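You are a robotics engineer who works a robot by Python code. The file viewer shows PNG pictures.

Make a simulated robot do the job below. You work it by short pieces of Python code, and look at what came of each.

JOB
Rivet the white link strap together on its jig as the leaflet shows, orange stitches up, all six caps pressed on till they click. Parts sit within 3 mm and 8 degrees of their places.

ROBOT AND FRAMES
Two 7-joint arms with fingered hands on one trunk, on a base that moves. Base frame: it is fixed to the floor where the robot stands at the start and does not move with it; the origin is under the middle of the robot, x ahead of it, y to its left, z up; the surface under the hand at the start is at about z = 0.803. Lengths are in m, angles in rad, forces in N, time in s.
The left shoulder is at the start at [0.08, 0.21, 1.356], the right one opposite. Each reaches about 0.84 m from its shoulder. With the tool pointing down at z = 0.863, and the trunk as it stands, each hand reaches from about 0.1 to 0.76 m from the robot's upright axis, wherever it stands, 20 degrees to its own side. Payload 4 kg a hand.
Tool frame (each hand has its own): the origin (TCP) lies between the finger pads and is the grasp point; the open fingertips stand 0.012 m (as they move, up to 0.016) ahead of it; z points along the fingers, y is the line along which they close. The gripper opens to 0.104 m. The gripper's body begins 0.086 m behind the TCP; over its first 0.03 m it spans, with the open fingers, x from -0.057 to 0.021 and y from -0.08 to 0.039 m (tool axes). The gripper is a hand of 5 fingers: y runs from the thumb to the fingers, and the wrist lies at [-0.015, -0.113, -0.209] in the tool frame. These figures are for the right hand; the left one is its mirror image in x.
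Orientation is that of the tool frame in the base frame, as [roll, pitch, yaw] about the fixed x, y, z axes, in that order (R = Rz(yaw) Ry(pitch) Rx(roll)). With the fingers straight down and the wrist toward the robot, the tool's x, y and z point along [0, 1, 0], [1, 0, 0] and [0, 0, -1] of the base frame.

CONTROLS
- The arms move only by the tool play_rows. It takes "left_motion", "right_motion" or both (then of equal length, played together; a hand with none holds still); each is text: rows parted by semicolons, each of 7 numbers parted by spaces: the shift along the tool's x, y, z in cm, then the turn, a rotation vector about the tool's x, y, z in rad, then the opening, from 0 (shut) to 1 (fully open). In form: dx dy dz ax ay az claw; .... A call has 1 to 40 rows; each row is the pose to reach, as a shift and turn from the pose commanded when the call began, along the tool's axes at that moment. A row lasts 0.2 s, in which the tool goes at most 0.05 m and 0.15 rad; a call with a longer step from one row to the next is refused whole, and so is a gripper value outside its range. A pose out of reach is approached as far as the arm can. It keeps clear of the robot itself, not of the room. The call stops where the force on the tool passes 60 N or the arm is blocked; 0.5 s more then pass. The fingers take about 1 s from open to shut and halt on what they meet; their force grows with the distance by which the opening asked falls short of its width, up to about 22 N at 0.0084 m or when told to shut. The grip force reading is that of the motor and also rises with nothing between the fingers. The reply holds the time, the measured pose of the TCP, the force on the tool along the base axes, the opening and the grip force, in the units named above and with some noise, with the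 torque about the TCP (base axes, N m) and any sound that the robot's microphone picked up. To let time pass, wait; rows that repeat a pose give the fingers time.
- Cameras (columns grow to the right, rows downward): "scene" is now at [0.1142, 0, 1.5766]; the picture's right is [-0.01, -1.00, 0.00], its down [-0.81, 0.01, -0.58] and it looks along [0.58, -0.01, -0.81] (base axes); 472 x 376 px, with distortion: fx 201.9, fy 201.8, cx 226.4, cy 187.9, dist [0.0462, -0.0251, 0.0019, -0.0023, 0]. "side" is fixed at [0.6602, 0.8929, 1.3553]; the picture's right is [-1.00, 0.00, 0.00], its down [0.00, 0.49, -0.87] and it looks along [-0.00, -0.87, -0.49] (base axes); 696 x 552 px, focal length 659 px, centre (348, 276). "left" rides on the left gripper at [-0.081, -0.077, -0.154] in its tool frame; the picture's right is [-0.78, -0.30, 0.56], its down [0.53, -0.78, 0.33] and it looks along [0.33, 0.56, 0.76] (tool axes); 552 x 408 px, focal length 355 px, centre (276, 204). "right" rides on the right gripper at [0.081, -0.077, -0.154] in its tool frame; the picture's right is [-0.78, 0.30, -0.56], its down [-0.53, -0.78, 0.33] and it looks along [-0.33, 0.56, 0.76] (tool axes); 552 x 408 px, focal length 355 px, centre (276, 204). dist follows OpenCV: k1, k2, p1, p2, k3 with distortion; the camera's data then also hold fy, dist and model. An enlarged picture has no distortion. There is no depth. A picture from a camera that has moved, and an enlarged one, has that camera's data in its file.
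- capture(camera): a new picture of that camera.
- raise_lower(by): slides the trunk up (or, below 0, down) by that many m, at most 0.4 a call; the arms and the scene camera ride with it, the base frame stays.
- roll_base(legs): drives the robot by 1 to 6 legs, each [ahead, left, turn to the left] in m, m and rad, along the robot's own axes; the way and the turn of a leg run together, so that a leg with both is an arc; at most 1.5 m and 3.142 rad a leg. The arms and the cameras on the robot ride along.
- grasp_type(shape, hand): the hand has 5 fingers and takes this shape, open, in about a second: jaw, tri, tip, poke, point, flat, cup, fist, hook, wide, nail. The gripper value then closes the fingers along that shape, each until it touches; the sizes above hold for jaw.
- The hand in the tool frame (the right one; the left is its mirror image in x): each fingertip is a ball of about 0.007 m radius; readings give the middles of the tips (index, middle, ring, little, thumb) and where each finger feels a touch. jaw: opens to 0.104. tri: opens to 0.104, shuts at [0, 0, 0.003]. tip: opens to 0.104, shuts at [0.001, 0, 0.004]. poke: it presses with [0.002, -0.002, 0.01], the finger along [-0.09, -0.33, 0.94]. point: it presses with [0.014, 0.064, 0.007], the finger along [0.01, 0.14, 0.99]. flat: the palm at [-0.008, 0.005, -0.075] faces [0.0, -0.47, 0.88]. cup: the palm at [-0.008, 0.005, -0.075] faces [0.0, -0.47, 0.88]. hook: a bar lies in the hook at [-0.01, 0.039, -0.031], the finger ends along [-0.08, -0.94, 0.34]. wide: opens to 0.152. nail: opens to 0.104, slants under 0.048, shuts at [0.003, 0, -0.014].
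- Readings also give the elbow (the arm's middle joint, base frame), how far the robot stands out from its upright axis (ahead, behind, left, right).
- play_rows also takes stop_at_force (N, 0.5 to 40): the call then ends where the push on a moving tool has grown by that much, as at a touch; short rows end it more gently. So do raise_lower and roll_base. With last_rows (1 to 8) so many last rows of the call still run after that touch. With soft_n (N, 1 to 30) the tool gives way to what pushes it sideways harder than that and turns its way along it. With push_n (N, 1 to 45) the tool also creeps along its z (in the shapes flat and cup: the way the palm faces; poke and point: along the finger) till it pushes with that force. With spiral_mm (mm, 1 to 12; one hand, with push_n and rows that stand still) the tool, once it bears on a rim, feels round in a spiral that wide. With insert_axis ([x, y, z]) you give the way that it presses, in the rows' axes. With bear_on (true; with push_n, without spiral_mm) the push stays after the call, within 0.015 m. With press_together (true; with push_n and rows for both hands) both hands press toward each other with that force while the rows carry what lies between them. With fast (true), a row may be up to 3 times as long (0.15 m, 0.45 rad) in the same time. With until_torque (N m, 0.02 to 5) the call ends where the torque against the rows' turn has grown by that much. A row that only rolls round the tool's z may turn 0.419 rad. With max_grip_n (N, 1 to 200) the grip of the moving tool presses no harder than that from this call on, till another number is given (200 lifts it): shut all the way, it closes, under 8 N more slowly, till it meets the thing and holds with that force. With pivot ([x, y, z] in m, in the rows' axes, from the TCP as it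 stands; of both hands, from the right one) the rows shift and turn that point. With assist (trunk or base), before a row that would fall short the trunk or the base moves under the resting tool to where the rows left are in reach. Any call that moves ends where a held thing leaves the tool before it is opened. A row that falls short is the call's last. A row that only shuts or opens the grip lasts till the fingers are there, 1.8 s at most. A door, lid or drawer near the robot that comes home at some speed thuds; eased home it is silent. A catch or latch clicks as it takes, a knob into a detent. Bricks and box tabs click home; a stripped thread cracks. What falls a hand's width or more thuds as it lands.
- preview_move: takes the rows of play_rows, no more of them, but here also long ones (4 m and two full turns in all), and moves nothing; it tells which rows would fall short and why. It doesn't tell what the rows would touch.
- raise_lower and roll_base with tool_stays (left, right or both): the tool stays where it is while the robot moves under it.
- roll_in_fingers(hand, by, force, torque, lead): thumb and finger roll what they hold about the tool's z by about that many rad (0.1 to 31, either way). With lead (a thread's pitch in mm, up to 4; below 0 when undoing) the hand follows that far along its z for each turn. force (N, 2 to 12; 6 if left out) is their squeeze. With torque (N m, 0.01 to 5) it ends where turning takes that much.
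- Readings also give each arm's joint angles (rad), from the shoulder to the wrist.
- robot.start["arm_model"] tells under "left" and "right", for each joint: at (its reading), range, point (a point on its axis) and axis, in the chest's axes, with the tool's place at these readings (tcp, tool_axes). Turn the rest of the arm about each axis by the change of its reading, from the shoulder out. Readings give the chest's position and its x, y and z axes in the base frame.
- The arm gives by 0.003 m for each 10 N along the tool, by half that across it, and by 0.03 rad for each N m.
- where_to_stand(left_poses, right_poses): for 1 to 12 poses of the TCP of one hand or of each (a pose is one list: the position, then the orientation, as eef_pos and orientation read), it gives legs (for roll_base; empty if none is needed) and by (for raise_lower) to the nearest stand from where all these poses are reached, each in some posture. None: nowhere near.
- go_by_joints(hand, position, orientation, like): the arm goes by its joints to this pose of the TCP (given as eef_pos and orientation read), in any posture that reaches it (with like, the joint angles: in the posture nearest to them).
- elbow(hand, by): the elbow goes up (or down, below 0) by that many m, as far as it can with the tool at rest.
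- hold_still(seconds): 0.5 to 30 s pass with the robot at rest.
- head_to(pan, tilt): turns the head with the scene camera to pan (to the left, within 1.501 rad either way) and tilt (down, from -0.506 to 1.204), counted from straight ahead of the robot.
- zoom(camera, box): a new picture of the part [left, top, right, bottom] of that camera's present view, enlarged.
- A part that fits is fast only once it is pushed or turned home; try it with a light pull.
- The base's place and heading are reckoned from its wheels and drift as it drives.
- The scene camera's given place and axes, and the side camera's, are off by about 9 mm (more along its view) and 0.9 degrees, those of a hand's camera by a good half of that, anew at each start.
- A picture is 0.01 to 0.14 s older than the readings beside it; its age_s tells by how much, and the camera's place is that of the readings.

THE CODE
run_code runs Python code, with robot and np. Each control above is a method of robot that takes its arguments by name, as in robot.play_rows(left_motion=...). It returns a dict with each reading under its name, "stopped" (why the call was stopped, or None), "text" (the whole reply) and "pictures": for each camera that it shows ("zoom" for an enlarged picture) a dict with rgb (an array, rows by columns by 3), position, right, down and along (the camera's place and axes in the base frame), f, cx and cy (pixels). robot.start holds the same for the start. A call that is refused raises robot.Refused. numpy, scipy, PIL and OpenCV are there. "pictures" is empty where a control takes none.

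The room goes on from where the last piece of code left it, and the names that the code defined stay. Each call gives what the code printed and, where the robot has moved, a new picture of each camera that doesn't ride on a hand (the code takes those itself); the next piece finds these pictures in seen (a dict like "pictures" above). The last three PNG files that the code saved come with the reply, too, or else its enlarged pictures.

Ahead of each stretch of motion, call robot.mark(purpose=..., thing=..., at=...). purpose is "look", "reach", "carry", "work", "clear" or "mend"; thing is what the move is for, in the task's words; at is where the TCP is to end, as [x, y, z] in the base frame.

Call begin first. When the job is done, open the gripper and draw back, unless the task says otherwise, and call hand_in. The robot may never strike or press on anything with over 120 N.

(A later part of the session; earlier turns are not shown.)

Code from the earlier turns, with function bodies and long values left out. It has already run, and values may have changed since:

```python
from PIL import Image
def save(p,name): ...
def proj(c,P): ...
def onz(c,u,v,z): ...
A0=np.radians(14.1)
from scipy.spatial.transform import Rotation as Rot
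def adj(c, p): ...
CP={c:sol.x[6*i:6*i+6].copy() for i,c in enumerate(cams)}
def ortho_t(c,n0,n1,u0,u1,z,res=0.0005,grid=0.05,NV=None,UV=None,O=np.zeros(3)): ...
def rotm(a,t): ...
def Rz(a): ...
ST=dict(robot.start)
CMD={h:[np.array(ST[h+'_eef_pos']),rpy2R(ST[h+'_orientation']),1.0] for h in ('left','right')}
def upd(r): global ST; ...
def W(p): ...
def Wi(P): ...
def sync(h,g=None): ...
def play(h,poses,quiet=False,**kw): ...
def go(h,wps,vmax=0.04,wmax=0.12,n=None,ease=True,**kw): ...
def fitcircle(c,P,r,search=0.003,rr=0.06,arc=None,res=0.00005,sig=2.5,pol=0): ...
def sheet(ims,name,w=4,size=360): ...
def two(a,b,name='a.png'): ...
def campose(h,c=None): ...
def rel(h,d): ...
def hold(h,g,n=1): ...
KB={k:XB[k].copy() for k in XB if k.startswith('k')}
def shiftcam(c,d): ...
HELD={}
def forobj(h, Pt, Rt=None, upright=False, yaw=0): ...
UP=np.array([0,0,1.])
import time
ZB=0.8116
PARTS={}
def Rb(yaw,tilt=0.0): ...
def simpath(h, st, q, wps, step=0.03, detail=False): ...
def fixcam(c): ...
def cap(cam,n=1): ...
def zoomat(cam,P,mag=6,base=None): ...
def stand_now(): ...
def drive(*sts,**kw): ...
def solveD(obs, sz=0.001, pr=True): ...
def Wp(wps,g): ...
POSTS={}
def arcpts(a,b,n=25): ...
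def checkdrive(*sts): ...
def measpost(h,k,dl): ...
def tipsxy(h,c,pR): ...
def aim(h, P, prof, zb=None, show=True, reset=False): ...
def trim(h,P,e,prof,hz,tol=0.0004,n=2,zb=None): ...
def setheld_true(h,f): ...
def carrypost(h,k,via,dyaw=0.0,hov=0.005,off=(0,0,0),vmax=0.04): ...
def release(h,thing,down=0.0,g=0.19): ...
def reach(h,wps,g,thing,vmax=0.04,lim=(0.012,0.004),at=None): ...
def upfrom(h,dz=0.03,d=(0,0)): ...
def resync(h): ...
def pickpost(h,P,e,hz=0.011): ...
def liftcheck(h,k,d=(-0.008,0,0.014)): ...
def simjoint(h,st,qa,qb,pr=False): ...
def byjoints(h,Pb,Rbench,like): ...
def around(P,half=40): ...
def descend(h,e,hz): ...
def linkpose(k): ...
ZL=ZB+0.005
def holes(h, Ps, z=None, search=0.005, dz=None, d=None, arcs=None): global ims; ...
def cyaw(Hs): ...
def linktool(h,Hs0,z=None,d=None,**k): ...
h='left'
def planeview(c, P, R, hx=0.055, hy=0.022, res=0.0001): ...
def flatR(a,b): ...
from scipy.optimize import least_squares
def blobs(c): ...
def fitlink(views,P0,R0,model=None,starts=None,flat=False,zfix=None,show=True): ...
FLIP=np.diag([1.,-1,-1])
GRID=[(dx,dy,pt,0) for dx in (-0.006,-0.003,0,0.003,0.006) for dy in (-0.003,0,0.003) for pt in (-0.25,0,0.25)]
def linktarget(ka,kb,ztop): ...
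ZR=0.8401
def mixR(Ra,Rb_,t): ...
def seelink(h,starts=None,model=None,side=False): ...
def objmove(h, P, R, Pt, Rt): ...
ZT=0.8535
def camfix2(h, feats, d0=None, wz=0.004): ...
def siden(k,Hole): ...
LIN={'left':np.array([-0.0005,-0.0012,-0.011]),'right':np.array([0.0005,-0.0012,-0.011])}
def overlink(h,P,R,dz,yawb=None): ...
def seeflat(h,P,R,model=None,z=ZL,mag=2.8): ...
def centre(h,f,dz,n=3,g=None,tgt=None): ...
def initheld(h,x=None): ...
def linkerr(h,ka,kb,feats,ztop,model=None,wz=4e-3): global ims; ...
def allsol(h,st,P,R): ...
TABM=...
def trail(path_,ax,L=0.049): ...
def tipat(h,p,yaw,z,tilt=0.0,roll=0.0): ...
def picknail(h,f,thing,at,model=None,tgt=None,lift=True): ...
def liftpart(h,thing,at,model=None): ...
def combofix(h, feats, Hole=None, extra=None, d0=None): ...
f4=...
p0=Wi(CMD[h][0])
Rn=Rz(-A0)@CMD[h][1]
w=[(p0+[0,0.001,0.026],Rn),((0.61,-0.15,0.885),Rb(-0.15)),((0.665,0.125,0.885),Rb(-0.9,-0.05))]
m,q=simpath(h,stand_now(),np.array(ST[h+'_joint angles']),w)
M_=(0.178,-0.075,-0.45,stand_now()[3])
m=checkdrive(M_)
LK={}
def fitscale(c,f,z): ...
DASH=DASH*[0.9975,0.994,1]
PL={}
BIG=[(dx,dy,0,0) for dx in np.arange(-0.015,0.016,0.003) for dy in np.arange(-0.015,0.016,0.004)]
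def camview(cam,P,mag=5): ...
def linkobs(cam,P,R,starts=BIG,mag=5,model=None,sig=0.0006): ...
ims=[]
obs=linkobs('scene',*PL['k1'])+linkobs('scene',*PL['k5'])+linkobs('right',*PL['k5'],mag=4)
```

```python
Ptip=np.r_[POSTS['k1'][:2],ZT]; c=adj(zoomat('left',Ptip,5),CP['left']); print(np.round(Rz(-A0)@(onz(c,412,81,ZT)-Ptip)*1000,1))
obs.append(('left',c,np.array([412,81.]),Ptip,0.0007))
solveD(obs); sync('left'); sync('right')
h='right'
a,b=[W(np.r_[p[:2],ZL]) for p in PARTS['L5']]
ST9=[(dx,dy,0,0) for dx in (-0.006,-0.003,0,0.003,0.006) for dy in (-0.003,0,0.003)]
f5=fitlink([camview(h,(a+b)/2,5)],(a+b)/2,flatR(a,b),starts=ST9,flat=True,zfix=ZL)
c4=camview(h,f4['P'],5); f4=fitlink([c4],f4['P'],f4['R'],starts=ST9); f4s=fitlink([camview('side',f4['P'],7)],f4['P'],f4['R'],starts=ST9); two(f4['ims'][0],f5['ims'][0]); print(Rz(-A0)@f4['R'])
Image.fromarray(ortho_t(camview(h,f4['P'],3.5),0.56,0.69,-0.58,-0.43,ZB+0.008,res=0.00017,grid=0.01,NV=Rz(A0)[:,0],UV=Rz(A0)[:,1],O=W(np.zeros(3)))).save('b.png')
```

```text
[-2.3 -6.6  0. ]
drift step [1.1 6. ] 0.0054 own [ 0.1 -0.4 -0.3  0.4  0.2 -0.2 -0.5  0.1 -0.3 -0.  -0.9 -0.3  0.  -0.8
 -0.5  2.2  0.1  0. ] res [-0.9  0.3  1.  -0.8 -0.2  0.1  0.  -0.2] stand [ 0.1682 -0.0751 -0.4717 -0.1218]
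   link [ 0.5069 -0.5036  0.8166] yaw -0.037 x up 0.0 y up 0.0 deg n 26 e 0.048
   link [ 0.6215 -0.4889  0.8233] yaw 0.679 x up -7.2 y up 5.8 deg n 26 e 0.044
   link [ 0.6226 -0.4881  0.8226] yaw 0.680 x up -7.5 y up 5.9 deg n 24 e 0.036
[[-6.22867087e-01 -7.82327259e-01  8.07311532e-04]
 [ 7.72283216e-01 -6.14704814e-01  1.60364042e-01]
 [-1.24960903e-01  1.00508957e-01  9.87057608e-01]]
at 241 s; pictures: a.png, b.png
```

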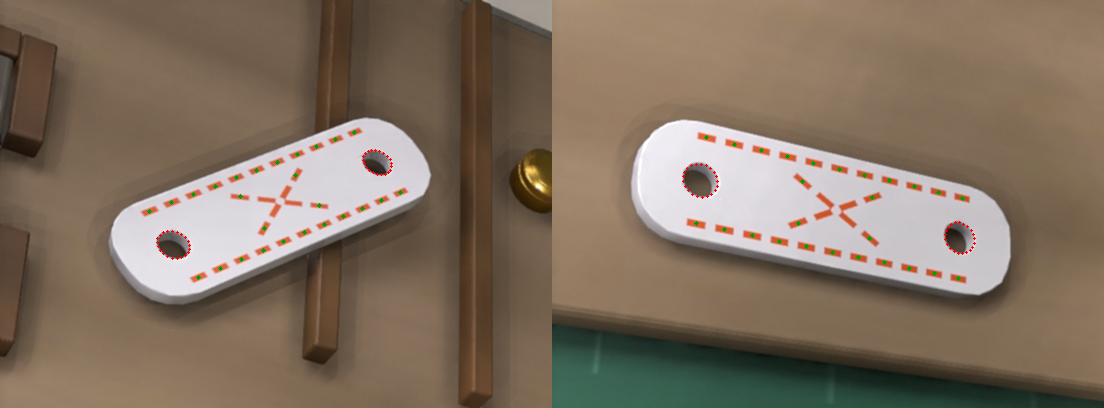

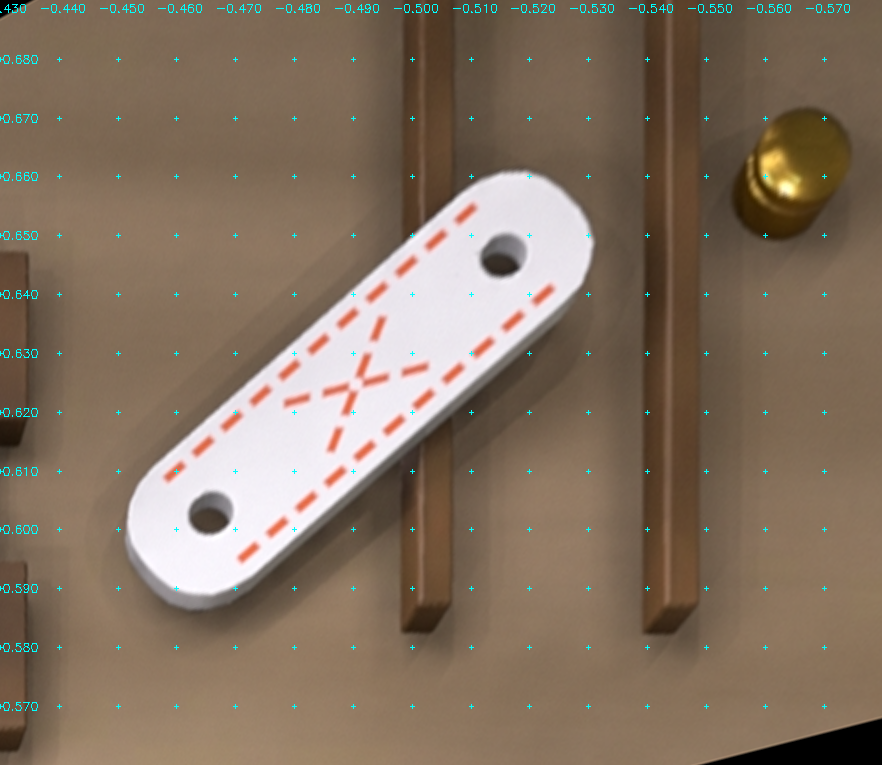

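```python
pL,RL=overlink(h,f5['P'],f5['R'],0.018,0.0)
robot.mark(purpose='reach',thing='link',at=list(W(pL-[0,0,0.018])))
r=upd(robot.grasp_type(shape='nail',hand=h)); sync(h,1.0); resync(h)
w=[(pL+[-0.015,0.004,0.06],RL),(pL,RL)]
m,q=simpath(h,stand_now(),np.array(ST[h+'_joint angles']),w); print(m)
go(h,[(W(w[0][0]),Rz(A0)@RL,0.35),(W(pL),Rz(A0)@RL,0.35)],vmax=0.035); time.sleep(0.5)
f=seeflat(h,f5['P'],f5['R']); two(cap(h),f['ims'][0]); print(ST[h+'_fingertips'])
```

```text
{'leaf': 0.25, 'sill': 0.507, 'wall': 0.526, 'guss': 0.186, 'jm': 0.071, 'err': 0.0, 'table': 0.157}
right t 244.1 bench [ 0.5074 -0.5034  0.824 ] rot [-0.    -0.002 -0.042] err [-0.5 -0.2  0.9] gap 0.0356 gf 0.1 F [0.3, 0.2, -1.0] stop None
   q [-0.396, 0.264, 0.778, 1.632, 0.286, -1.372, -0.829] tips [0.0025, 0.0242, -0.0137] [0.002, -0.0258, -0.0152] chest z 1.2345
    ["right joints allow a turn about the tool's z of: [3.665, -2.793]"]
   link [ 0.5074 -0.5034  0.8163] yaw -0.036 x up 0.2 y up -0.1 deg n 23 e 0.046
   in tool [ 0.17 -0.04  7.33] dyaw 0.007
[[0.0025, 0.0242, -0.0137], [-0.0084, -0.0043, -0.047], [-0.025, -0.0072, -0.0565], [-0.0366, -0.008, -0.0627], [0.002, -0.0258, -0.0152]]
at 244 s; pictures: scene, side, a.png
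```

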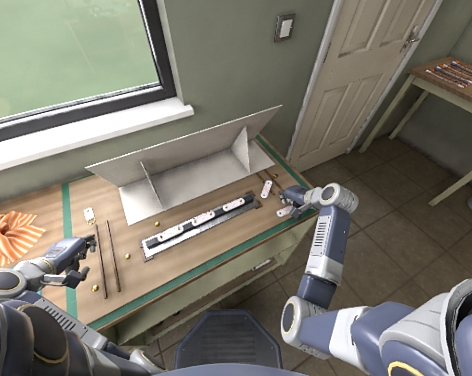

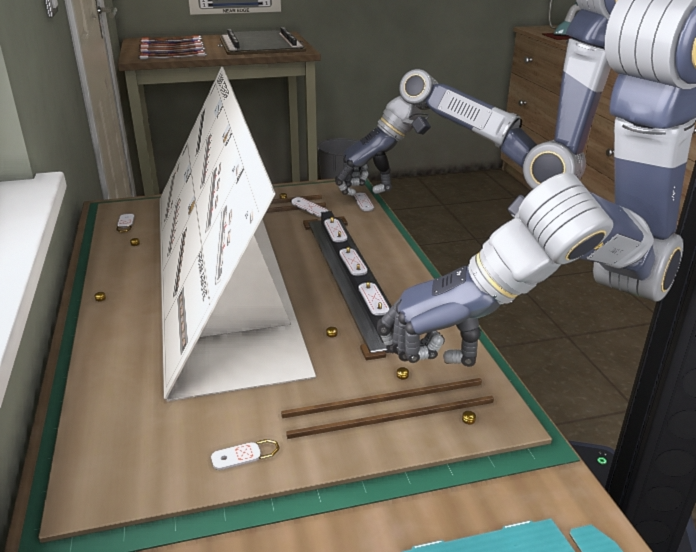

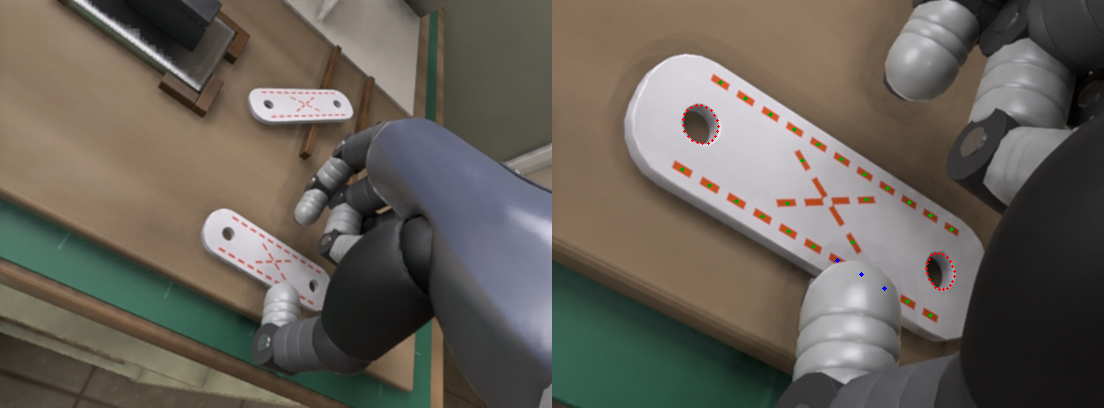

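```python
CMD[h][2]=0.35
f=picknail(h,f,'link',None); two(f['ims'][0],zoomat('side',f['P'],6))
assert ST[h+'_gripper_force']>3
ka,kb='k2','k3'
f=liftpart(h,'link',(KB[ka]+KB[kb])/2+0.005*UP); save(dict(rgb=f['ims'][0]),'b.png')
```

```text
right t 245.4 bench [ 0.5084 -0.5034  0.8078] rot [-0.    -0.002 -0.042] err [-0.4 -0.4  0.5] gap 0.0368 gf 0.1 F [0.5, -0.1, 0.0] stop None
   q [-0.442, 0.253, 0.827, 1.592, 0.291, -1.319, -0.85] tips [0.0017, 0.0269, -0.0134] [0.002, -0.0258, -0.0152] chest z 1.2346
    ["right joints allow a turn about the tool's z of: [3.665, -2.793]"]
   link [ 0.5064 -0.5039  0.8163] yaw -0.035 x up 0.1 y up -0.1 deg n 22 e 0.048
   in tool [-1.32 -1.61 -8.38] dyaw 0.006
right t 246.6 bench [ 0.5079 -0.5029  0.8046] rot [-0.    -0.004 -0.042] err [0. 0. 0.] gap 0.0365 gf 0.0 F [-0.5, 1.2, 3.6] stop None
   q [-0.438, 0.251, 0.826, 1.58, 0.297, -1.309, -0.857] tips [0.0022, 0.0254, -0.0137] [0.002, -0.0258, -0.0152] chest z 1.2346
    ['right_touch: [[0.0043, 0.0205, -0.0066], -, -, -, [0.0, -0.0244, -0.0071]]', "right joints allow a turn about the tool's z of: [3.665, -2.793]"]
right t 248.3 bench [ 0.5086 -0.5026  0.8044] rot [-0.002 -0.004 -0.042] err [0. 0. 0.] gap 0.0211 gf 4.9 F [-0.6, -1.2, 3.2] stop None
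   q [-0.436, 0.251, 0.827, 1.583, 0.295, -1.312, -0.857] tips [0.0033, 0.0177, -0.0136] [0.0015, -0.0193, -0.0151] chest z 1.2346
    ['right_touch: [[0.0002, 0.0115, -0.0089], -, -, -, [0.0003, -0.0141, -0.0087]]', "right joints allow a turn about the tool's z of: [3.665, -2.793]"]
   link [ 0.5068 -0.5039  0.8157] yaw -0.039 x up 0.1 y up -0.1 deg n 18 e 0.059
   in tool [  0.61  -1.05 -11.19]
right t 249.5 bench [ 0.5066 -0.5052  0.83  ] rot [-0.    -0.004 -0.042] err [-1.3 -3.  -2.4] gap 0.0208 gf 4.4 F [-0.3, 0.0, 0.2] stop None
   q [-0.419, 0.281, 0.815, 1.644, 0.272, -1.396, -0.838] tips [0.0038, 0.0172, -0.0136] [0.0015, -0.0193, -0.0151] chest z 1.2346
    ['right_touch: [[0.0002, 0.0116, -0.0082], -, -, -, [-0.0011, -0.0138, -0.0083]]', "right joints allow a turn about the tool's z of: [3.665, -2.967]"]
   link [ 0.5064 -0.5037  0.8411] yaw -0.036 x up -3.8 y up -0.9 deg n 19 e 0.056
   in tool [  0.74  -1.04 -10.35]
at 250 s; pictures: scene, side, a.png, b.png
```

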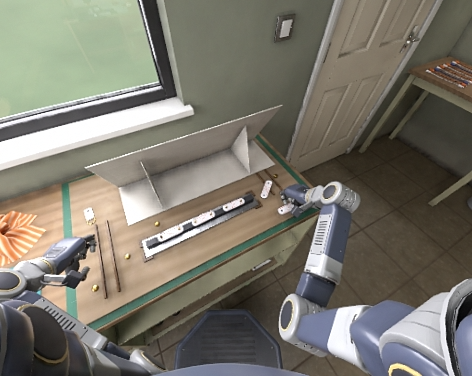

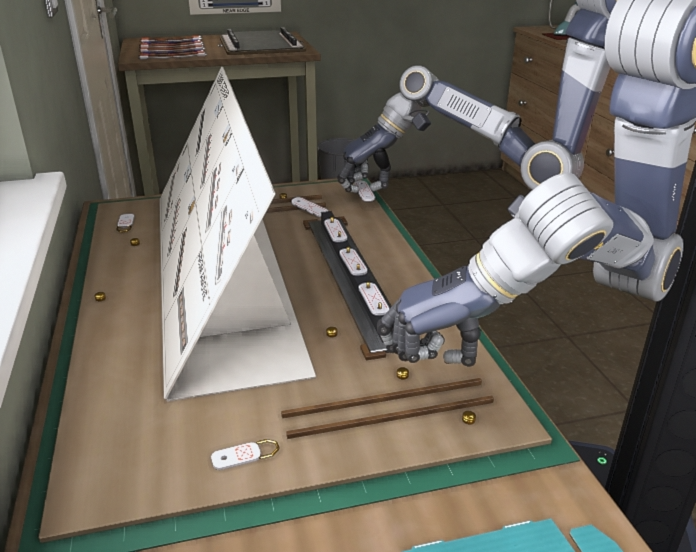

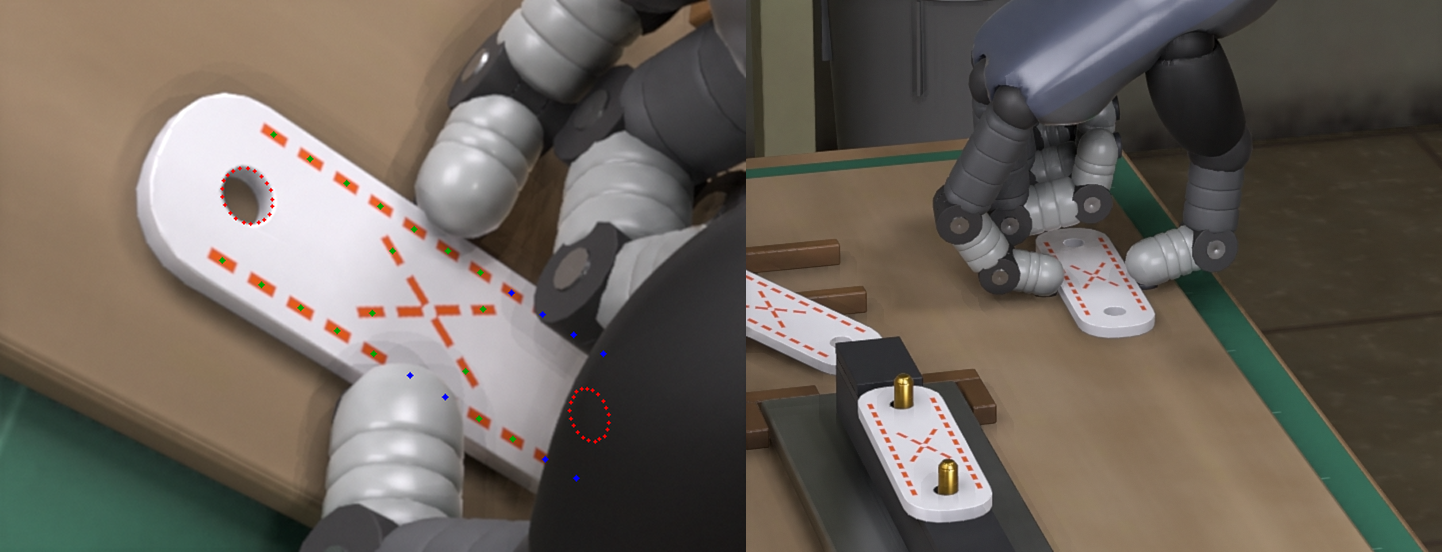

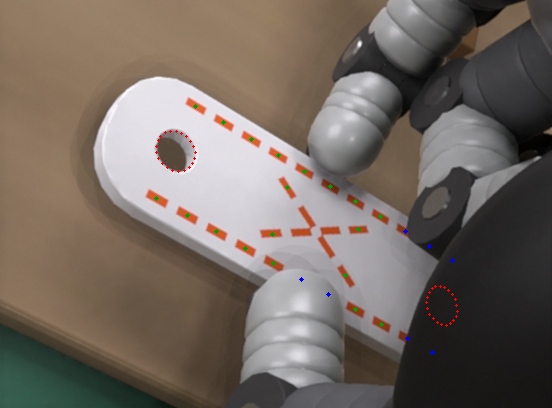

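```python
def sidetip(k,z0=0.8478,z1=0.8503):
    P=np.r_[POSTS[k][:2],0.85]; c=adj(zoomat('side',P,8),CP['side']); R=np.array([Rz(A0)[:,0],UP,np.cross(Rz(A0)[:,0],UP)]).T
    im=planeview(c,P,R,hx=0.007,hy=0.007,res=0.00005); x=im.astype(float); sat=(x[...,0]-x[...,2])/(x[...,0]+15); m=sat>0.42
    zs=0.85+0.007-np.arange(im.shape[0])*0.00005; rows=np.where((zs>z0)&(zs<z1))[0]; e=[]
    for r_ in rows:
        i=np.where(m[r_])[0]
        if len(i): e.append((i.min(),i.max()))
    e=np.median(np.array(e),0)*0.00005-0.007; col=m[:,int((e.mean()+0.007)/0.00005)]; top=zs[np.where(col)[0].min()]
    im[rows[0],:]=255; ims.append(im); return e.mean(),e[1]-e[0],top
ims=[]
for k in sorted(POSTS): print(k,np.round(np.array(sidetip(k))*1000,2))
sheet(ims,'a.png',w=6,size=230)
Pt,Rt=linktarget(ka,kb,ZT+0.005+0.008); pt,Rtt=forobj(h,Pt,Rt@rotm([0,1,0],-0.06)); Rend=Rz(-A0)@Rtt; Rn=Rz(-A0)@CMD[h][1]; p0=Wi(CMD[h][0])
w=[(p0+[0.01,0.04,0.03],Rn),((0.575,-0.3,0.882),mixR(Rn,Rend,0.7)),(Wi(pt)+[-0.003,-0.03,0.012],Rend),(Wi(pt),Rend)]
m=simpath(h,stand_now(),np.array(ST[h+'_joint angles']),w)[0]; print(m); assert m['leaf']>0.015 and m['err']<0.002
go(h,Wp(w,0),vmax=0.036); time.sleep(0.4)
f=seelink(h); two(cap(h),f['ims'][0],'b.png')
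```

```text
k1 [ -2.02   9.95 852.95]
k2 [1.500e-01 5.600e+00 8.546e+02]
k3 [-7.0000e-02  5.5500e+00  8.5405e+02]
k4 [  0.95   5.6  853.95]
k5 [ -2.07   9.85 852.65]
k6 [4.300e-01 5.450e+00 8.542e+02]
{'leaf': 0.16, 'sill': 0.387, 'wall': 0.426, 'guss': 0.104, 'jm': 0.565, 'err': 0.0, 'table': 0.15}
right t 253.3 bench [ 0.6067 -0.1484  0.8594] rot [ 0.129  0.012 -0.009] err [-1.6  1.7  3.3] gap 0.0206 gf 5.1 F [0.4, -0.7, -0.4] stop None
   q [-1.103, 0.389, 0.428, 1.548, -0.176, -1.255, 0.229] tips [0.0038, 0.0172, -0.0136] [0.0015, -0.0193, -0.0151] chest z 1.2353
    ['right_touch: [[-0.0002, 0.0124, -0.0076], -, -, -, [-0.0004, -0.0132, -0.0079]]', "right joints allow a turn about the tool's z of: [2.443, -2.618]"]
   link [ 0.6063 -0.1491  0.8693] yaw -0.002 x up -1.5 y up -0.0 deg n 19 e 0.056
   in tool [ 0.78 -0.92 -9.99]
at 253 s; pictures: scene, side, a.png, b.png
```

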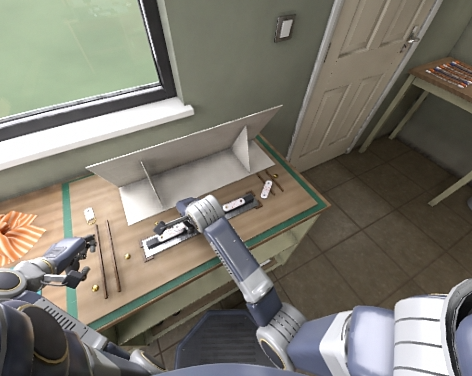

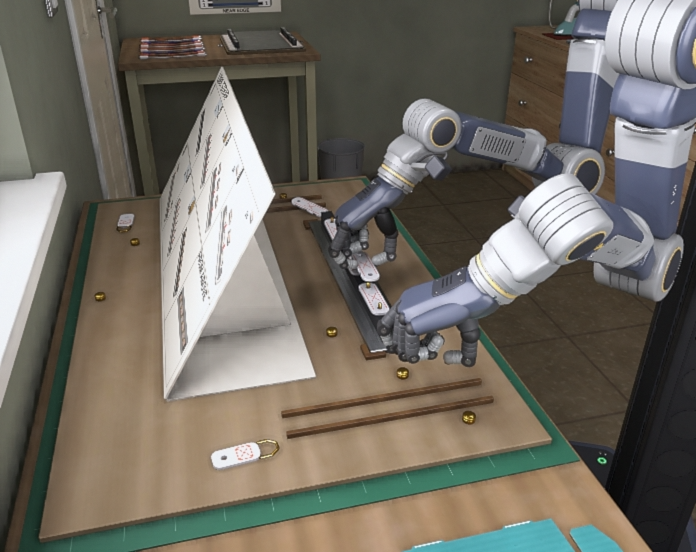

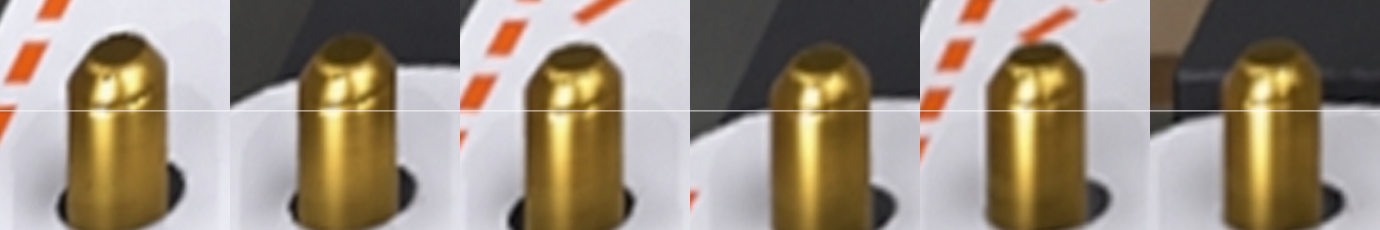

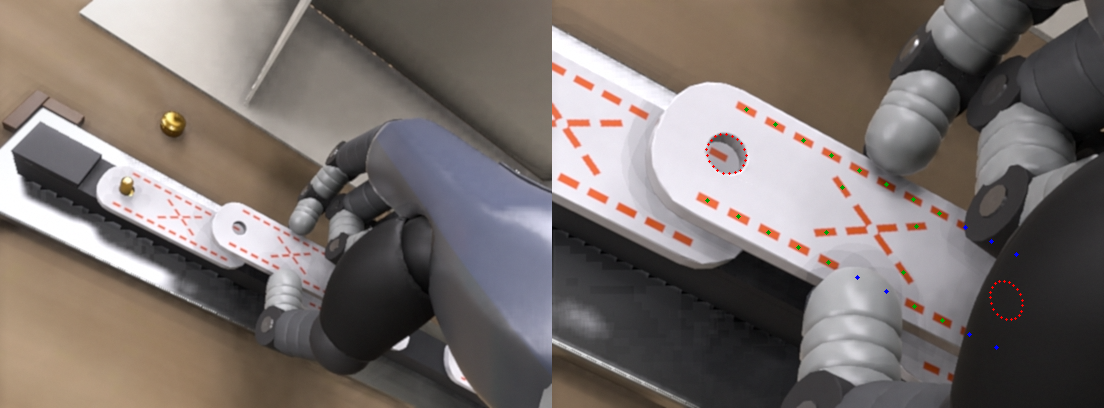

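```python
for k,dn in (('k4',0.0008),('k6',0.0003),('k3',-0.0002)): POSTS[k]=POSTS[k]+Rz(A0)@[dn,0,0]
def reffix(h,key,mag=3.2,off=(0,0,0),model=None):
    P0,R0=PL[key]; c=camview(h,P0+R0@np.array(off),mag); f=fitlink([c],P0,R0,starts=[(dx,dy,0,0) for dx in(-0.002,0,0.002) for dy in(-0.002,0,0.002)],model=model); ims.append(f['ims'][0])
    d=P0-f['P']; print('   ref shift',np.round(Rz(-A0)@d*1000,2),'turn',np.round(np.degrees(Rot.from_matrix(Rz(-A0)@f['R']@R0.T@Rz(A0)).as_rotvec()),2)); return d
def tipcheck(h,k,d):
    P=np.r_[POSTS[k][:2],ZT]; c=shiftcam(adj(zoomat(h,P-d,8),CP[h]),d); f=fitcircle(c,P,0.0015,search=0.0015,rr=0.1,res=0.000025); ims.append(f['im']); print('   tip',k,np.round(Rz(-A0)@(f['P']-P)*1000,2)[:2]); return f['P']-P
def report(P,R,ka,kb,ztop):
    Pt,Rt=linktarget(ka,kb,ztop)
    if R[:,0]@Rt[:,0]<0: Rt=Rt@np.diag([-1,-1,1.])
    print('   link - target',np.round(Rz(-A0)@(P-Pt)*1000,2),'turn',np.round(np.degrees(Rot.from_matrix(Rz(-A0)@R@Rt.T@Rz(A0)).as_rotvec()),2)); return Pt,Rt
ims=[]; d=reffix(h,'k1'); tipcheck(h,'k1',d); P,R=f['P']+d,f['R']; Pt,Rt=report(P,R,ka,kb,ZT+0.007)
fs=fitlink([camview('side',P,7)],P,R,starts=ST9); ims.append(fs['ims'][0]); sheet(ims,'a.png',size=450)
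```

```text
link [ 0.6083 -0.0929  0.8445] yaw 0.003 x up -0.1 y up -0.2 deg n 23 e 0.054
   ref shift [-1.29  1.49  0.65] turn [-0.05 -0.25 -0.2 ]
   tip k1 [0.74 0.86]
   link - target [-1.78  3.35  9.44] turn [-1.51 -0.02  0.45]
   link [ 0.6054 -0.1476  0.8697] yaw 0.001 x up -1.4 y up 0.1 deg n 24 e 0.039
at 253 s; pictures: a.png
```

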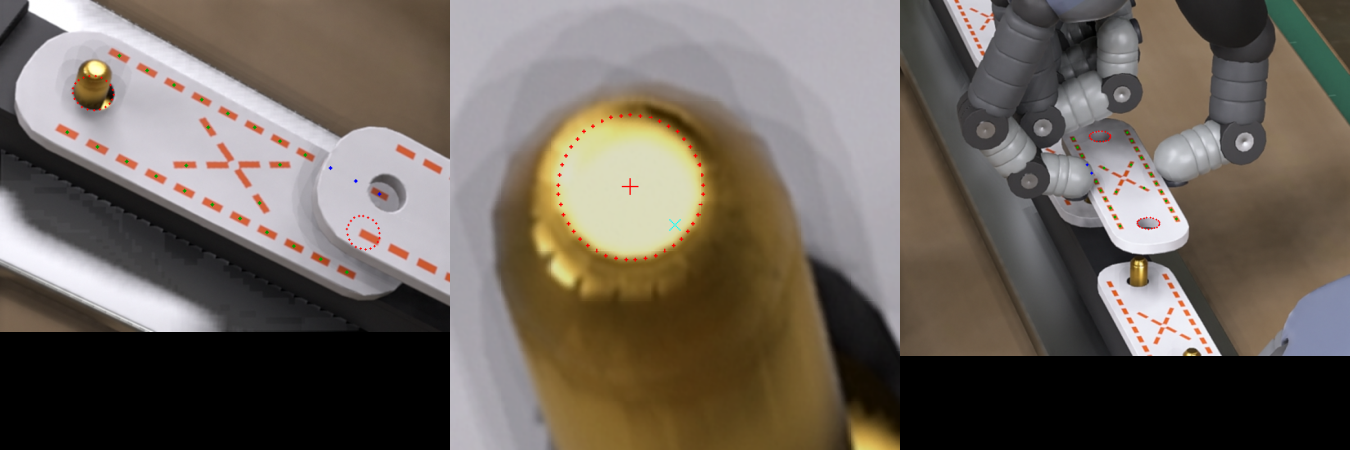

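```python
PL['k1']=(PL['k1'][0]+Rz(A0)@[-0.0003,-0.00045,0],PL['k1'][1]); POSTS['k1']=POSTS['k1']+Rz(A0)@[0,0.0004,0]
P=P+Rz(A0)@[-0.0001,-0.0004,0]
p1,R1=objmove(h,P,R,Pt,Rt); go(h,[(p1,R1,0)],n=4); time.sleep(0.35)
ims=[]; f=seelink(h); d=reffix(h,'k1'); P,R=f['P']+d,f['R']; Pt,Rt=report(P,R,ka,kb,ZT+0.007)
fs=fitlink([camview('side',P,7)],P,R); ims+=[f['ims'][0],fs['ims'][0]]; sheet(ims,'a.png',size=450)
```

```text
right t 254.6 bench [ 0.609  -0.153   0.8478] rot [ 0.146  0.011 -0.018] err [-0.7 -0.1  1.1] gap 0.0206 gf 4.9 F [-0.4, 0.0, 0.7] stop None
   q [-1.091, 0.377, 0.438, 1.524, -0.154, -1.216, 0.229] tips [0.0038, 0.0172, -0.0136] [0.0015, -0.0193, -0.0151] chest z 1.2353
    ['right_touch: [[-0.0013, 0.0119, -0.0076], -, -, -, [-0.0005, -0.014, -0.0084]]', "right joints allow a turn about the tool's z of: [2.443, -2.443]"]
   link [ 0.6088 -0.1536  0.8584] yaw -0.010 x up -0.7 y up 0.1 deg n 19 e 0.053
   in tool [  0.83  -0.96 -10.01]
   link [ 0.6084 -0.0936  0.844 ] yaw 0.002 x up -0.1 y up -0.3 deg n 23 e 0.054
   ref shift [-1.66  1.73  1.15] turn [-0.1  -0.27 -0.21]
   link - target [ 0.35 -0.96 -0.95] turn [-0.71  0.15 -0.03]
   link [ 0.6082 -0.1507  0.8597] yaw -0.008 x up -0.8 y up 0.1 deg n 24 e 0.027
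at 255 s; pictures: scene, side, a.png
```

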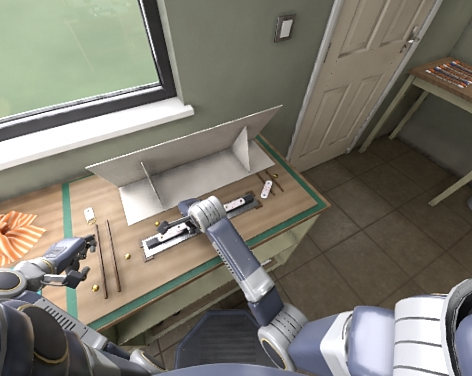

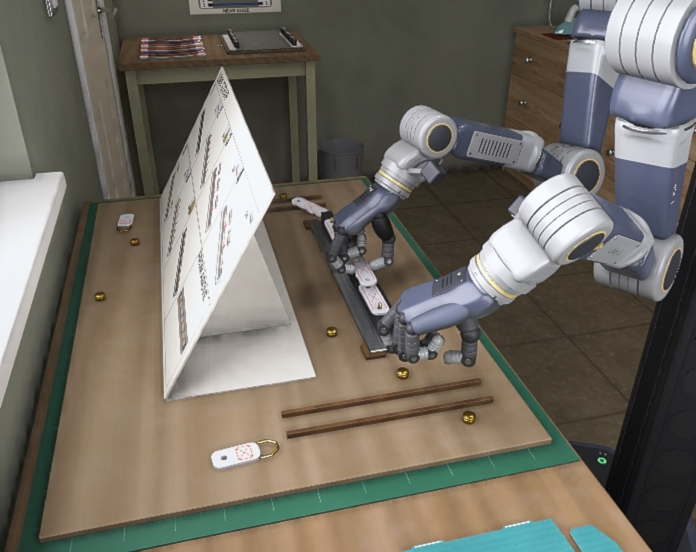

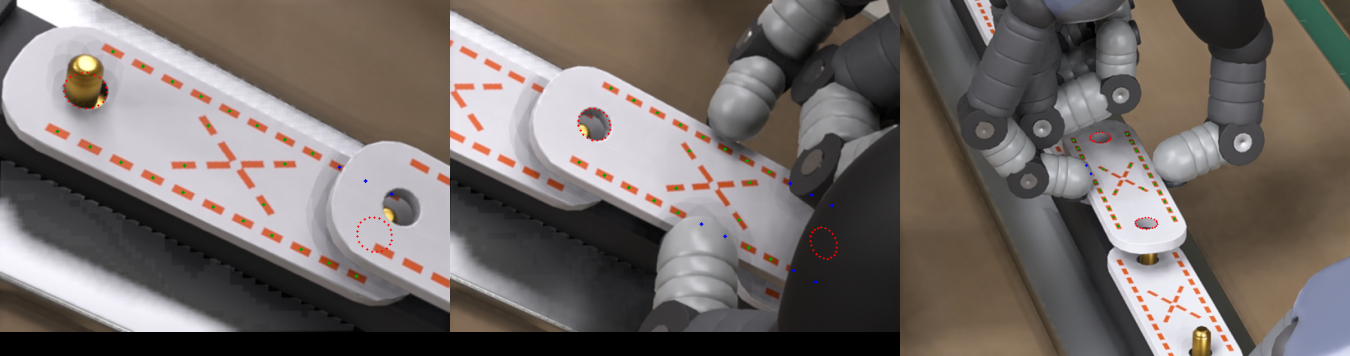

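```python
p0=rel(h,[-0.0007,0.0005,0]); R0_=CMD[h][1]
r=play(h,[(p0-UP*z,R0_,0) for z in (0.0005,0.0025,0.005,0.0075,0.0095)],stop_at_force=2.5); time.sleep(0.3)
ims=[]; f=seelink(h); d=reffix(h,'k1'); P,R=f['P']+d,f['R']; report(P,R,ka,kb,ZR+0.01)
two(zoomat(h,Pt,2.2),zoomat('side',Pt,7))
```

```text
right t 255.9 bench [ 0.6073 -0.15    0.84  ] rot [ 0.146  0.011 -0.016] err [-2.3  2.1  2.8] gap 0.0206 gf 5.0 F [0.0, -0.2, -0.2] stop None
   q [-1.096, 0.361, 0.435, 1.51, -0.152, -1.19, 0.239] tips [0.0038, 0.0172, -0.0136] [0.0015, -0.0193, -0.0151] chest z 1.2353
    ['right_touch: [[-0.0014, 0.012, -0.008], -, -, -, [-0.0007, -0.0143, -0.0066]]', "right joints allow a turn about the tool's z of: [2.269, -2.443]"]
   link [ 0.6074 -0.1519  0.8502] yaw -0.009 x up -1.5 y up 0.3 deg n 19 e 0.059
   in tool [  0.86  -0.95 -10.02]
   link [ 0.6088 -0.0931  0.845 ] yaw 0.000 x up -0.1 y up -0.1 deg n 20 e 0.057
   ref shift [-2.1   1.25  0.1 ] turn [-0.09 -0.13 -0.32]
   link - target [-1.57  0.28  0.23] turn [-1.47  0.28  0.04]
at 256 s; pictures: scene, side, a.png
```

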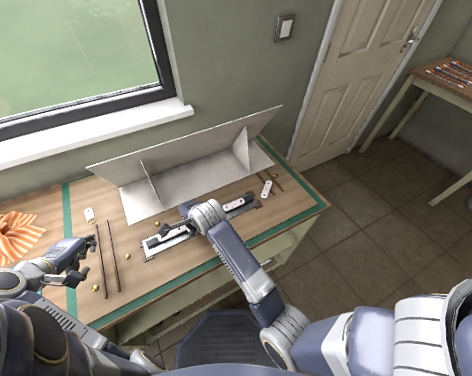

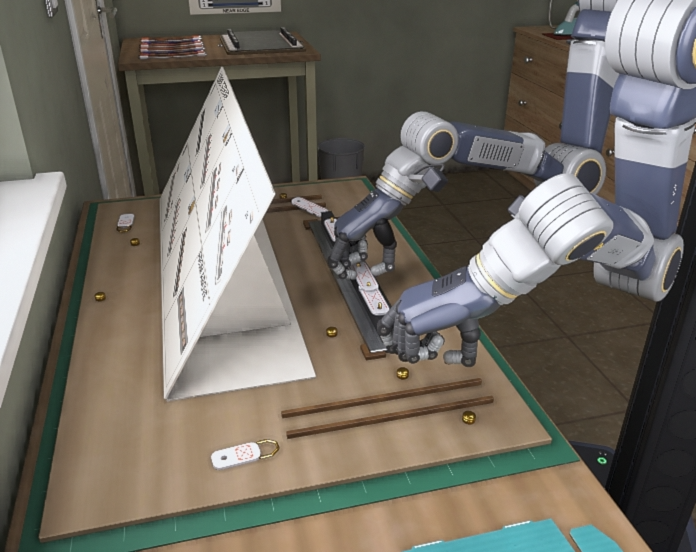

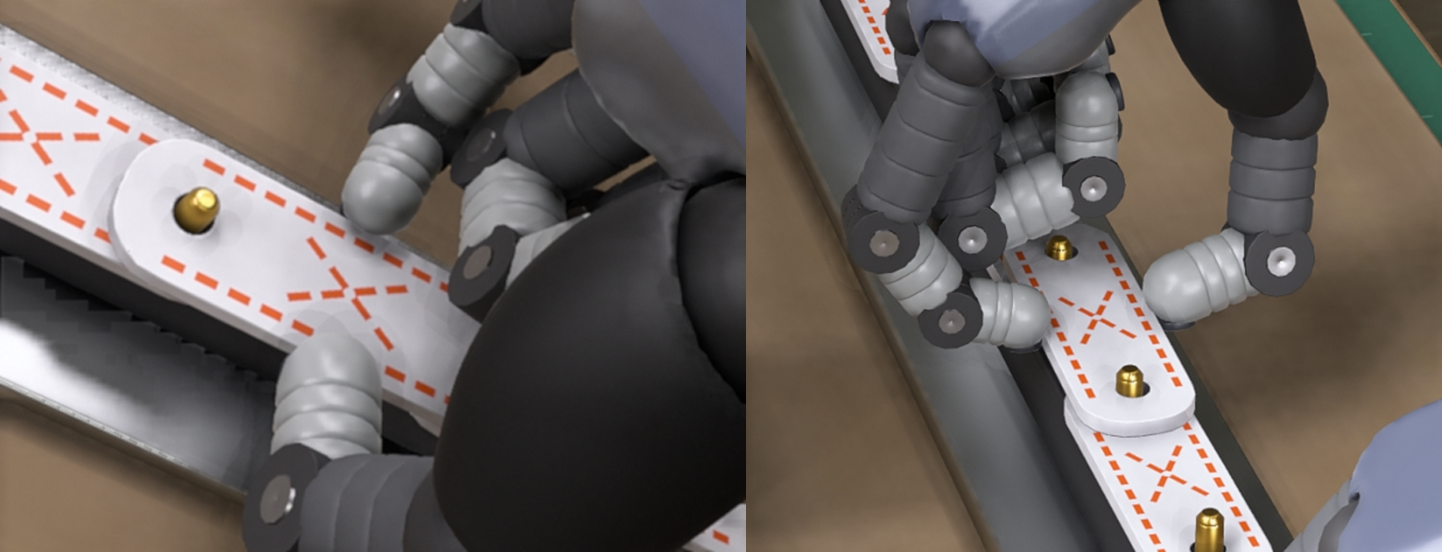

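```python
release(h,'link',down=0.0003,g=0.33); resync(h)
R4=Rz(-A0)@f4['R']@FLIP; p4=Wi(f4['P'])-R4@(LIN[h]+[0,0,0.018]); p0=Wi(CMD[h][0]); Rn=Rz(-A0)@CMD[h][1]
w=[(p0+[0,-0.001,0.024],Rn),((0.61,-0.3,0.882),mixR(Rn,R4,0.4)),(p4+[-0.002,0.02,0.04],mixR(Rn,R4,0.95)),(p4,R4)]
reach(h,w,0.34,'link',vmax=0.04,at=p4+R4[:,2]*0.018); time.sleep(0.1)
f=seeflat(h,f4['P'],f4['R']); two(f['ims'][0],zoomat('side',f['P'],6)); p_,R_=campose(h); print(np.round(np.degrees(Rot.from_matrix(R_.T@f['R']@FLIP).as_rotvec()),1))
P_,R_=linktarget('k2','k3',ZR+0.01); g=fitlink([camview('side',P_,6)],P_,R_); PL['k2']=(g['P'],g['R'])
```

```text
{'leaf': 0.127, 'sill': 0.367, 'wall': 0.396, 'guss': 0.06, 'jm': 0.431, 'err': 0.0, 'table': 0.135}
right t 261.2 bench [ 0.6245 -0.4861  0.8294] rot [-0.153  0.056  0.671] err [ 2.   1.5 -0.2] gap 0.0335 gf 0.1 F [1.7, -0.1, 0.1] stop None
   q [-0.201, 0.7, 0.496, 1.065, 0.199, -1.477, -1.41] tips [0.0017, 0.0236, -0.0132] [0.0004, -0.0254, -0.0154] chest z 1.2351
    ["right joints allow a turn about the tool's z of: [3.142, -1.047]"]
   link [ 0.6227 -0.4893  0.8221] yaw 0.680 x up -7.2 y up 5.8 deg n 21 e 0.049
   in tool [ 0.22 -2.56  7.04] dyaw -0.001
[ 0.  -0.1  0.1]
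   link [ 0.6069 -0.1503  0.8493] yaw -0.004 x up 0.1 y up -0.2 deg n 26 e 0.040
at 261 s; pictures: scene, side, a.png
```

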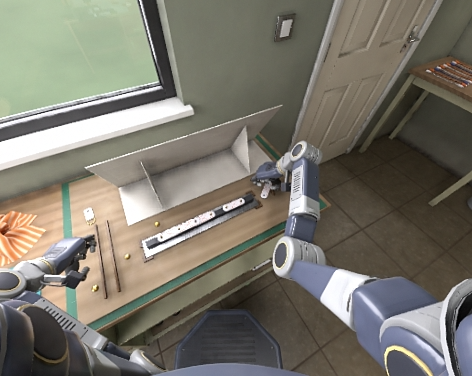

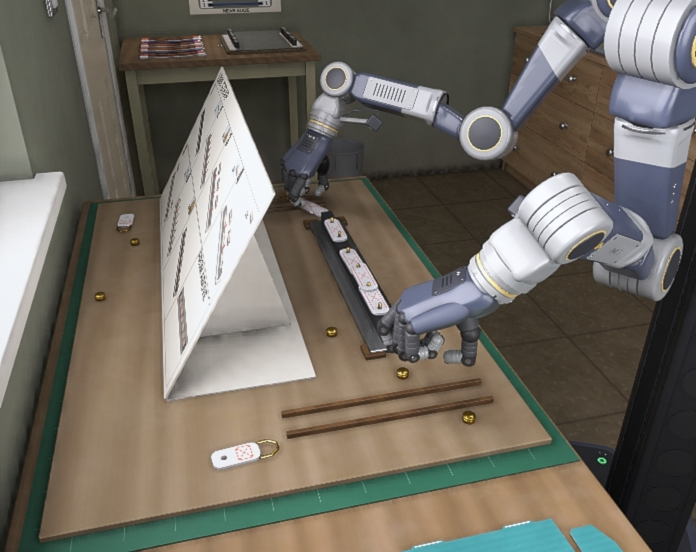

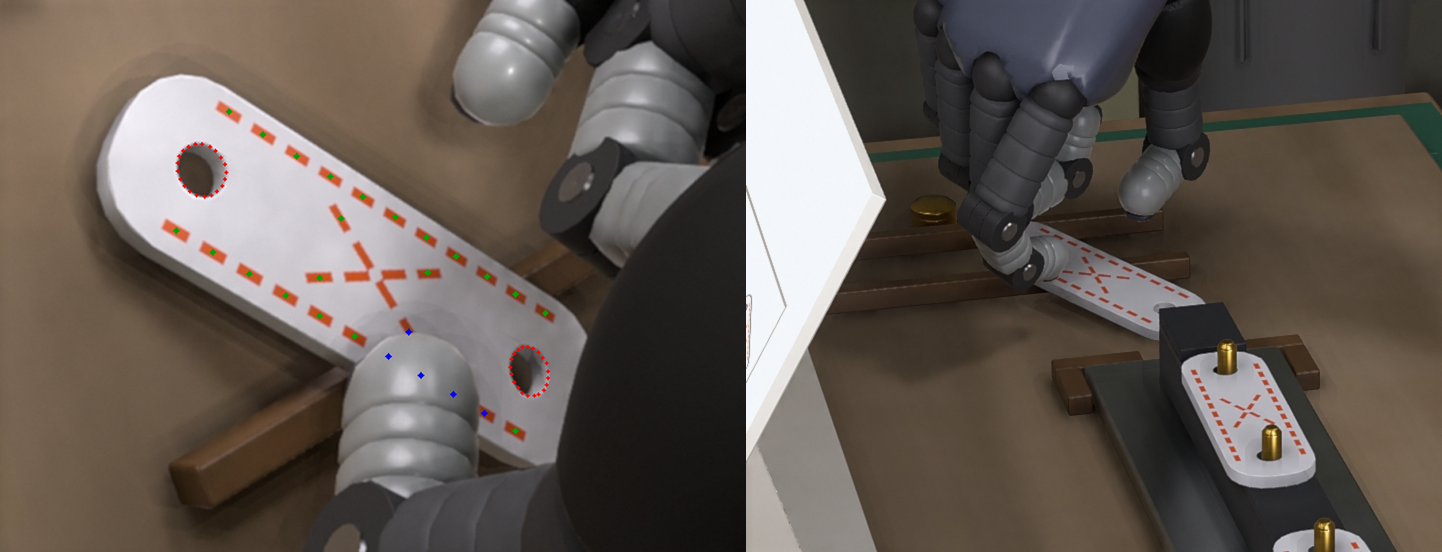

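```python
centre(h,f,f['T'][2]-LIN[h][2]-0.003,n=4)
f=seeflat(h,f['P'],f['R']); e=f['T']-LIN[h]; p0,R0_,g=CMD[h]
r=play(h,[(p0+R0_@(e*t),R0_,g) for t in (0.5,1.0)],stop_at_force=2); time.sleep(0.3)
f=seeflat(h,f['P'],f['R']); two(f['ims'][0],zoomat('side',f['P'],8))
```

```text
right t 262.4 bench [ 0.6216 -0.4907  0.8132] rot [-0.153  0.056  0.671] err [ 1.  -0.2 -1.2] gap 0.0335 gf 0.1 F [0.2, 0.5, -0.5] stop None
   q [-0.188, 0.686, 0.497, 1.031, 0.209, -1.438, -1.435] tips [0.0017, 0.0236, -0.0132] [0.0004, -0.0254, -0.0154] chest z 1.2351
    ["right joints allow a turn about the tool's z of: [2.967, -0.873]"]
   link [ 0.6232 -0.4884  0.8219] yaw 0.679 x up -7.4 y up 5.8 deg n 20 e 0.051
   in tool [-0.77 -0.04 -8.8 ] dyaw -0.001
right t 263.1 bench [ 0.6229 -0.4902  0.8109] rot [-0.153  0.056  0.671] err [ 1.   0.6 -0.8] gap 0.0335 gf 0.1 F [0.4, 0.2, 0.4] stop None
   q [-0.185, 0.689, 0.496, 1.016, 0.208, -1.429, -1.438] tips [0.0017, 0.0236, -0.0132] [0.0004, -0.0254, -0.0154] chest z 1.2351
    ["right joints allow a turn about the tool's z of: [2.967, -0.873]"]
   link [ 0.6237 -0.4887  0.8222] yaw 0.680 x up -7.3 y up 5.8 deg n 20 e 0.053
   in tool [ -0.12  -0.95 -11.14] dyaw -0.002
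at 263 s; pictures: scene, side, a.png
```

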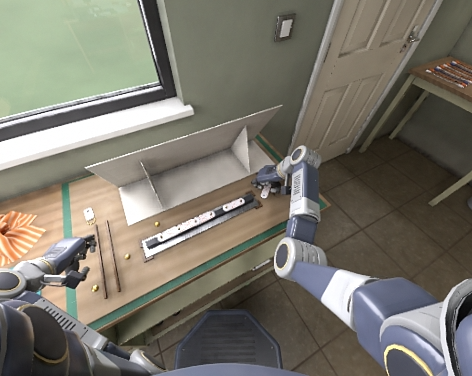

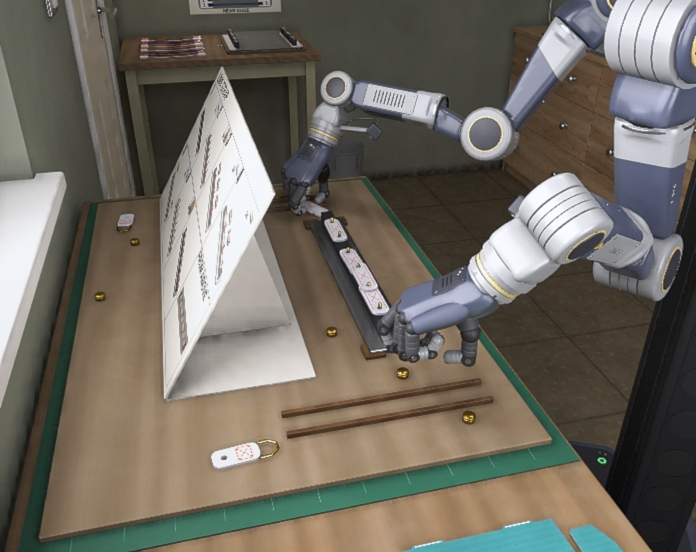

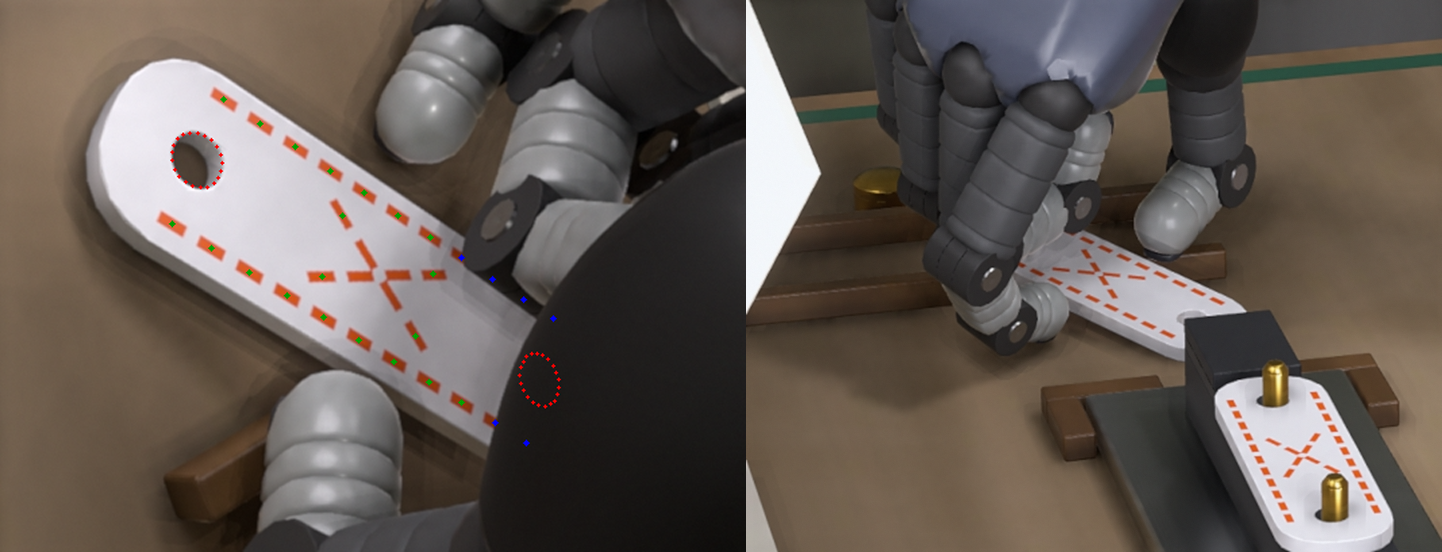

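```python
p0,R0_,g=CMD[h]; p1=p0+R0_@[0,0,0.0006]
r=play(h,[(p1,R0_,g)]+[(p1,R0_,0)],max_grip_n=5)
if ST[h+'_gripper_force']<3: r=play(h,hold(h,0,3))
p_,R_=campose(h); HELD[h]=(R_.T@(f['P']-p_),R_.T@f['R']); f=seelink(h,starts=GRID); two(f['ims'][0],zoomat('side',f['P'],8))
assert ST[h+'_gripper_force']>3 and HELD[h][0][2]<-0.0102
ka,kb='k4','k5'
f=liftpart(h,'link',(KB[ka]+KB[kb])/2+0.005*UP); save(dict(rgb=f['ims'][0]),'b.png')
```

```text
right t 264.6 bench [ 0.6243 -0.4901  0.8113] rot [-0.153  0.056  0.671] err [2.3 1.1 0.2] gap 0.0206 gf 4.7 F [0.0, -0.3, 2.3] stop None
   q [-0.187, 0.689, 0.496, 1.016, 0.208, -1.428, -1.438] tips [0.0036, 0.0173, -0.0123] [0.0015, -0.0205, -0.0148] chest z 1.2351
    ['right_touch: [[0.0012, 0.0119, -0.0086], -, -, -, [0.0003, -0.0141, -0.0086]]', "right joints allow a turn about the tool's z of: [2.967, -0.873]"]
   link [ 0.6233 -0.4877  0.8224] yaw 0.672 x up -7.6 y up 5.0 deg n 18 e 0.053
   in tool [ -0.27  -1.09 -11.56]
right t 265.8 bench [ 0.6247 -0.4901  0.8392] rot [-0.153  0.056  0.671] err [2.7 1.2 0.1] gap 0.0199 gf 5.3 F [0.2, -0.9, -0.1] stop None
   q [-0.187, 0.709, 0.485, 1.08, 0.202, -1.504, -1.405] tips [0.0036, 0.0173, -0.0123] [0.0033, -0.0201, -0.0135] chest z 1.2351
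    ['right_touch: [[-0.0003, 0.0116, -0.0079], -, -, -, [0.0003, -0.0143, -0.008]]', "right joints allow a turn about the tool's z of: [3.142, -1.047]"]
   link [ 0.6227 -0.489   0.85  ] yaw 0.678 x up -10.2 y up 4.0 deg n 19 e 0.064
   in tool [ -0.11  -1.22 -10.73]
at 266 s; pictures: scene, side, a.png, b.png
```

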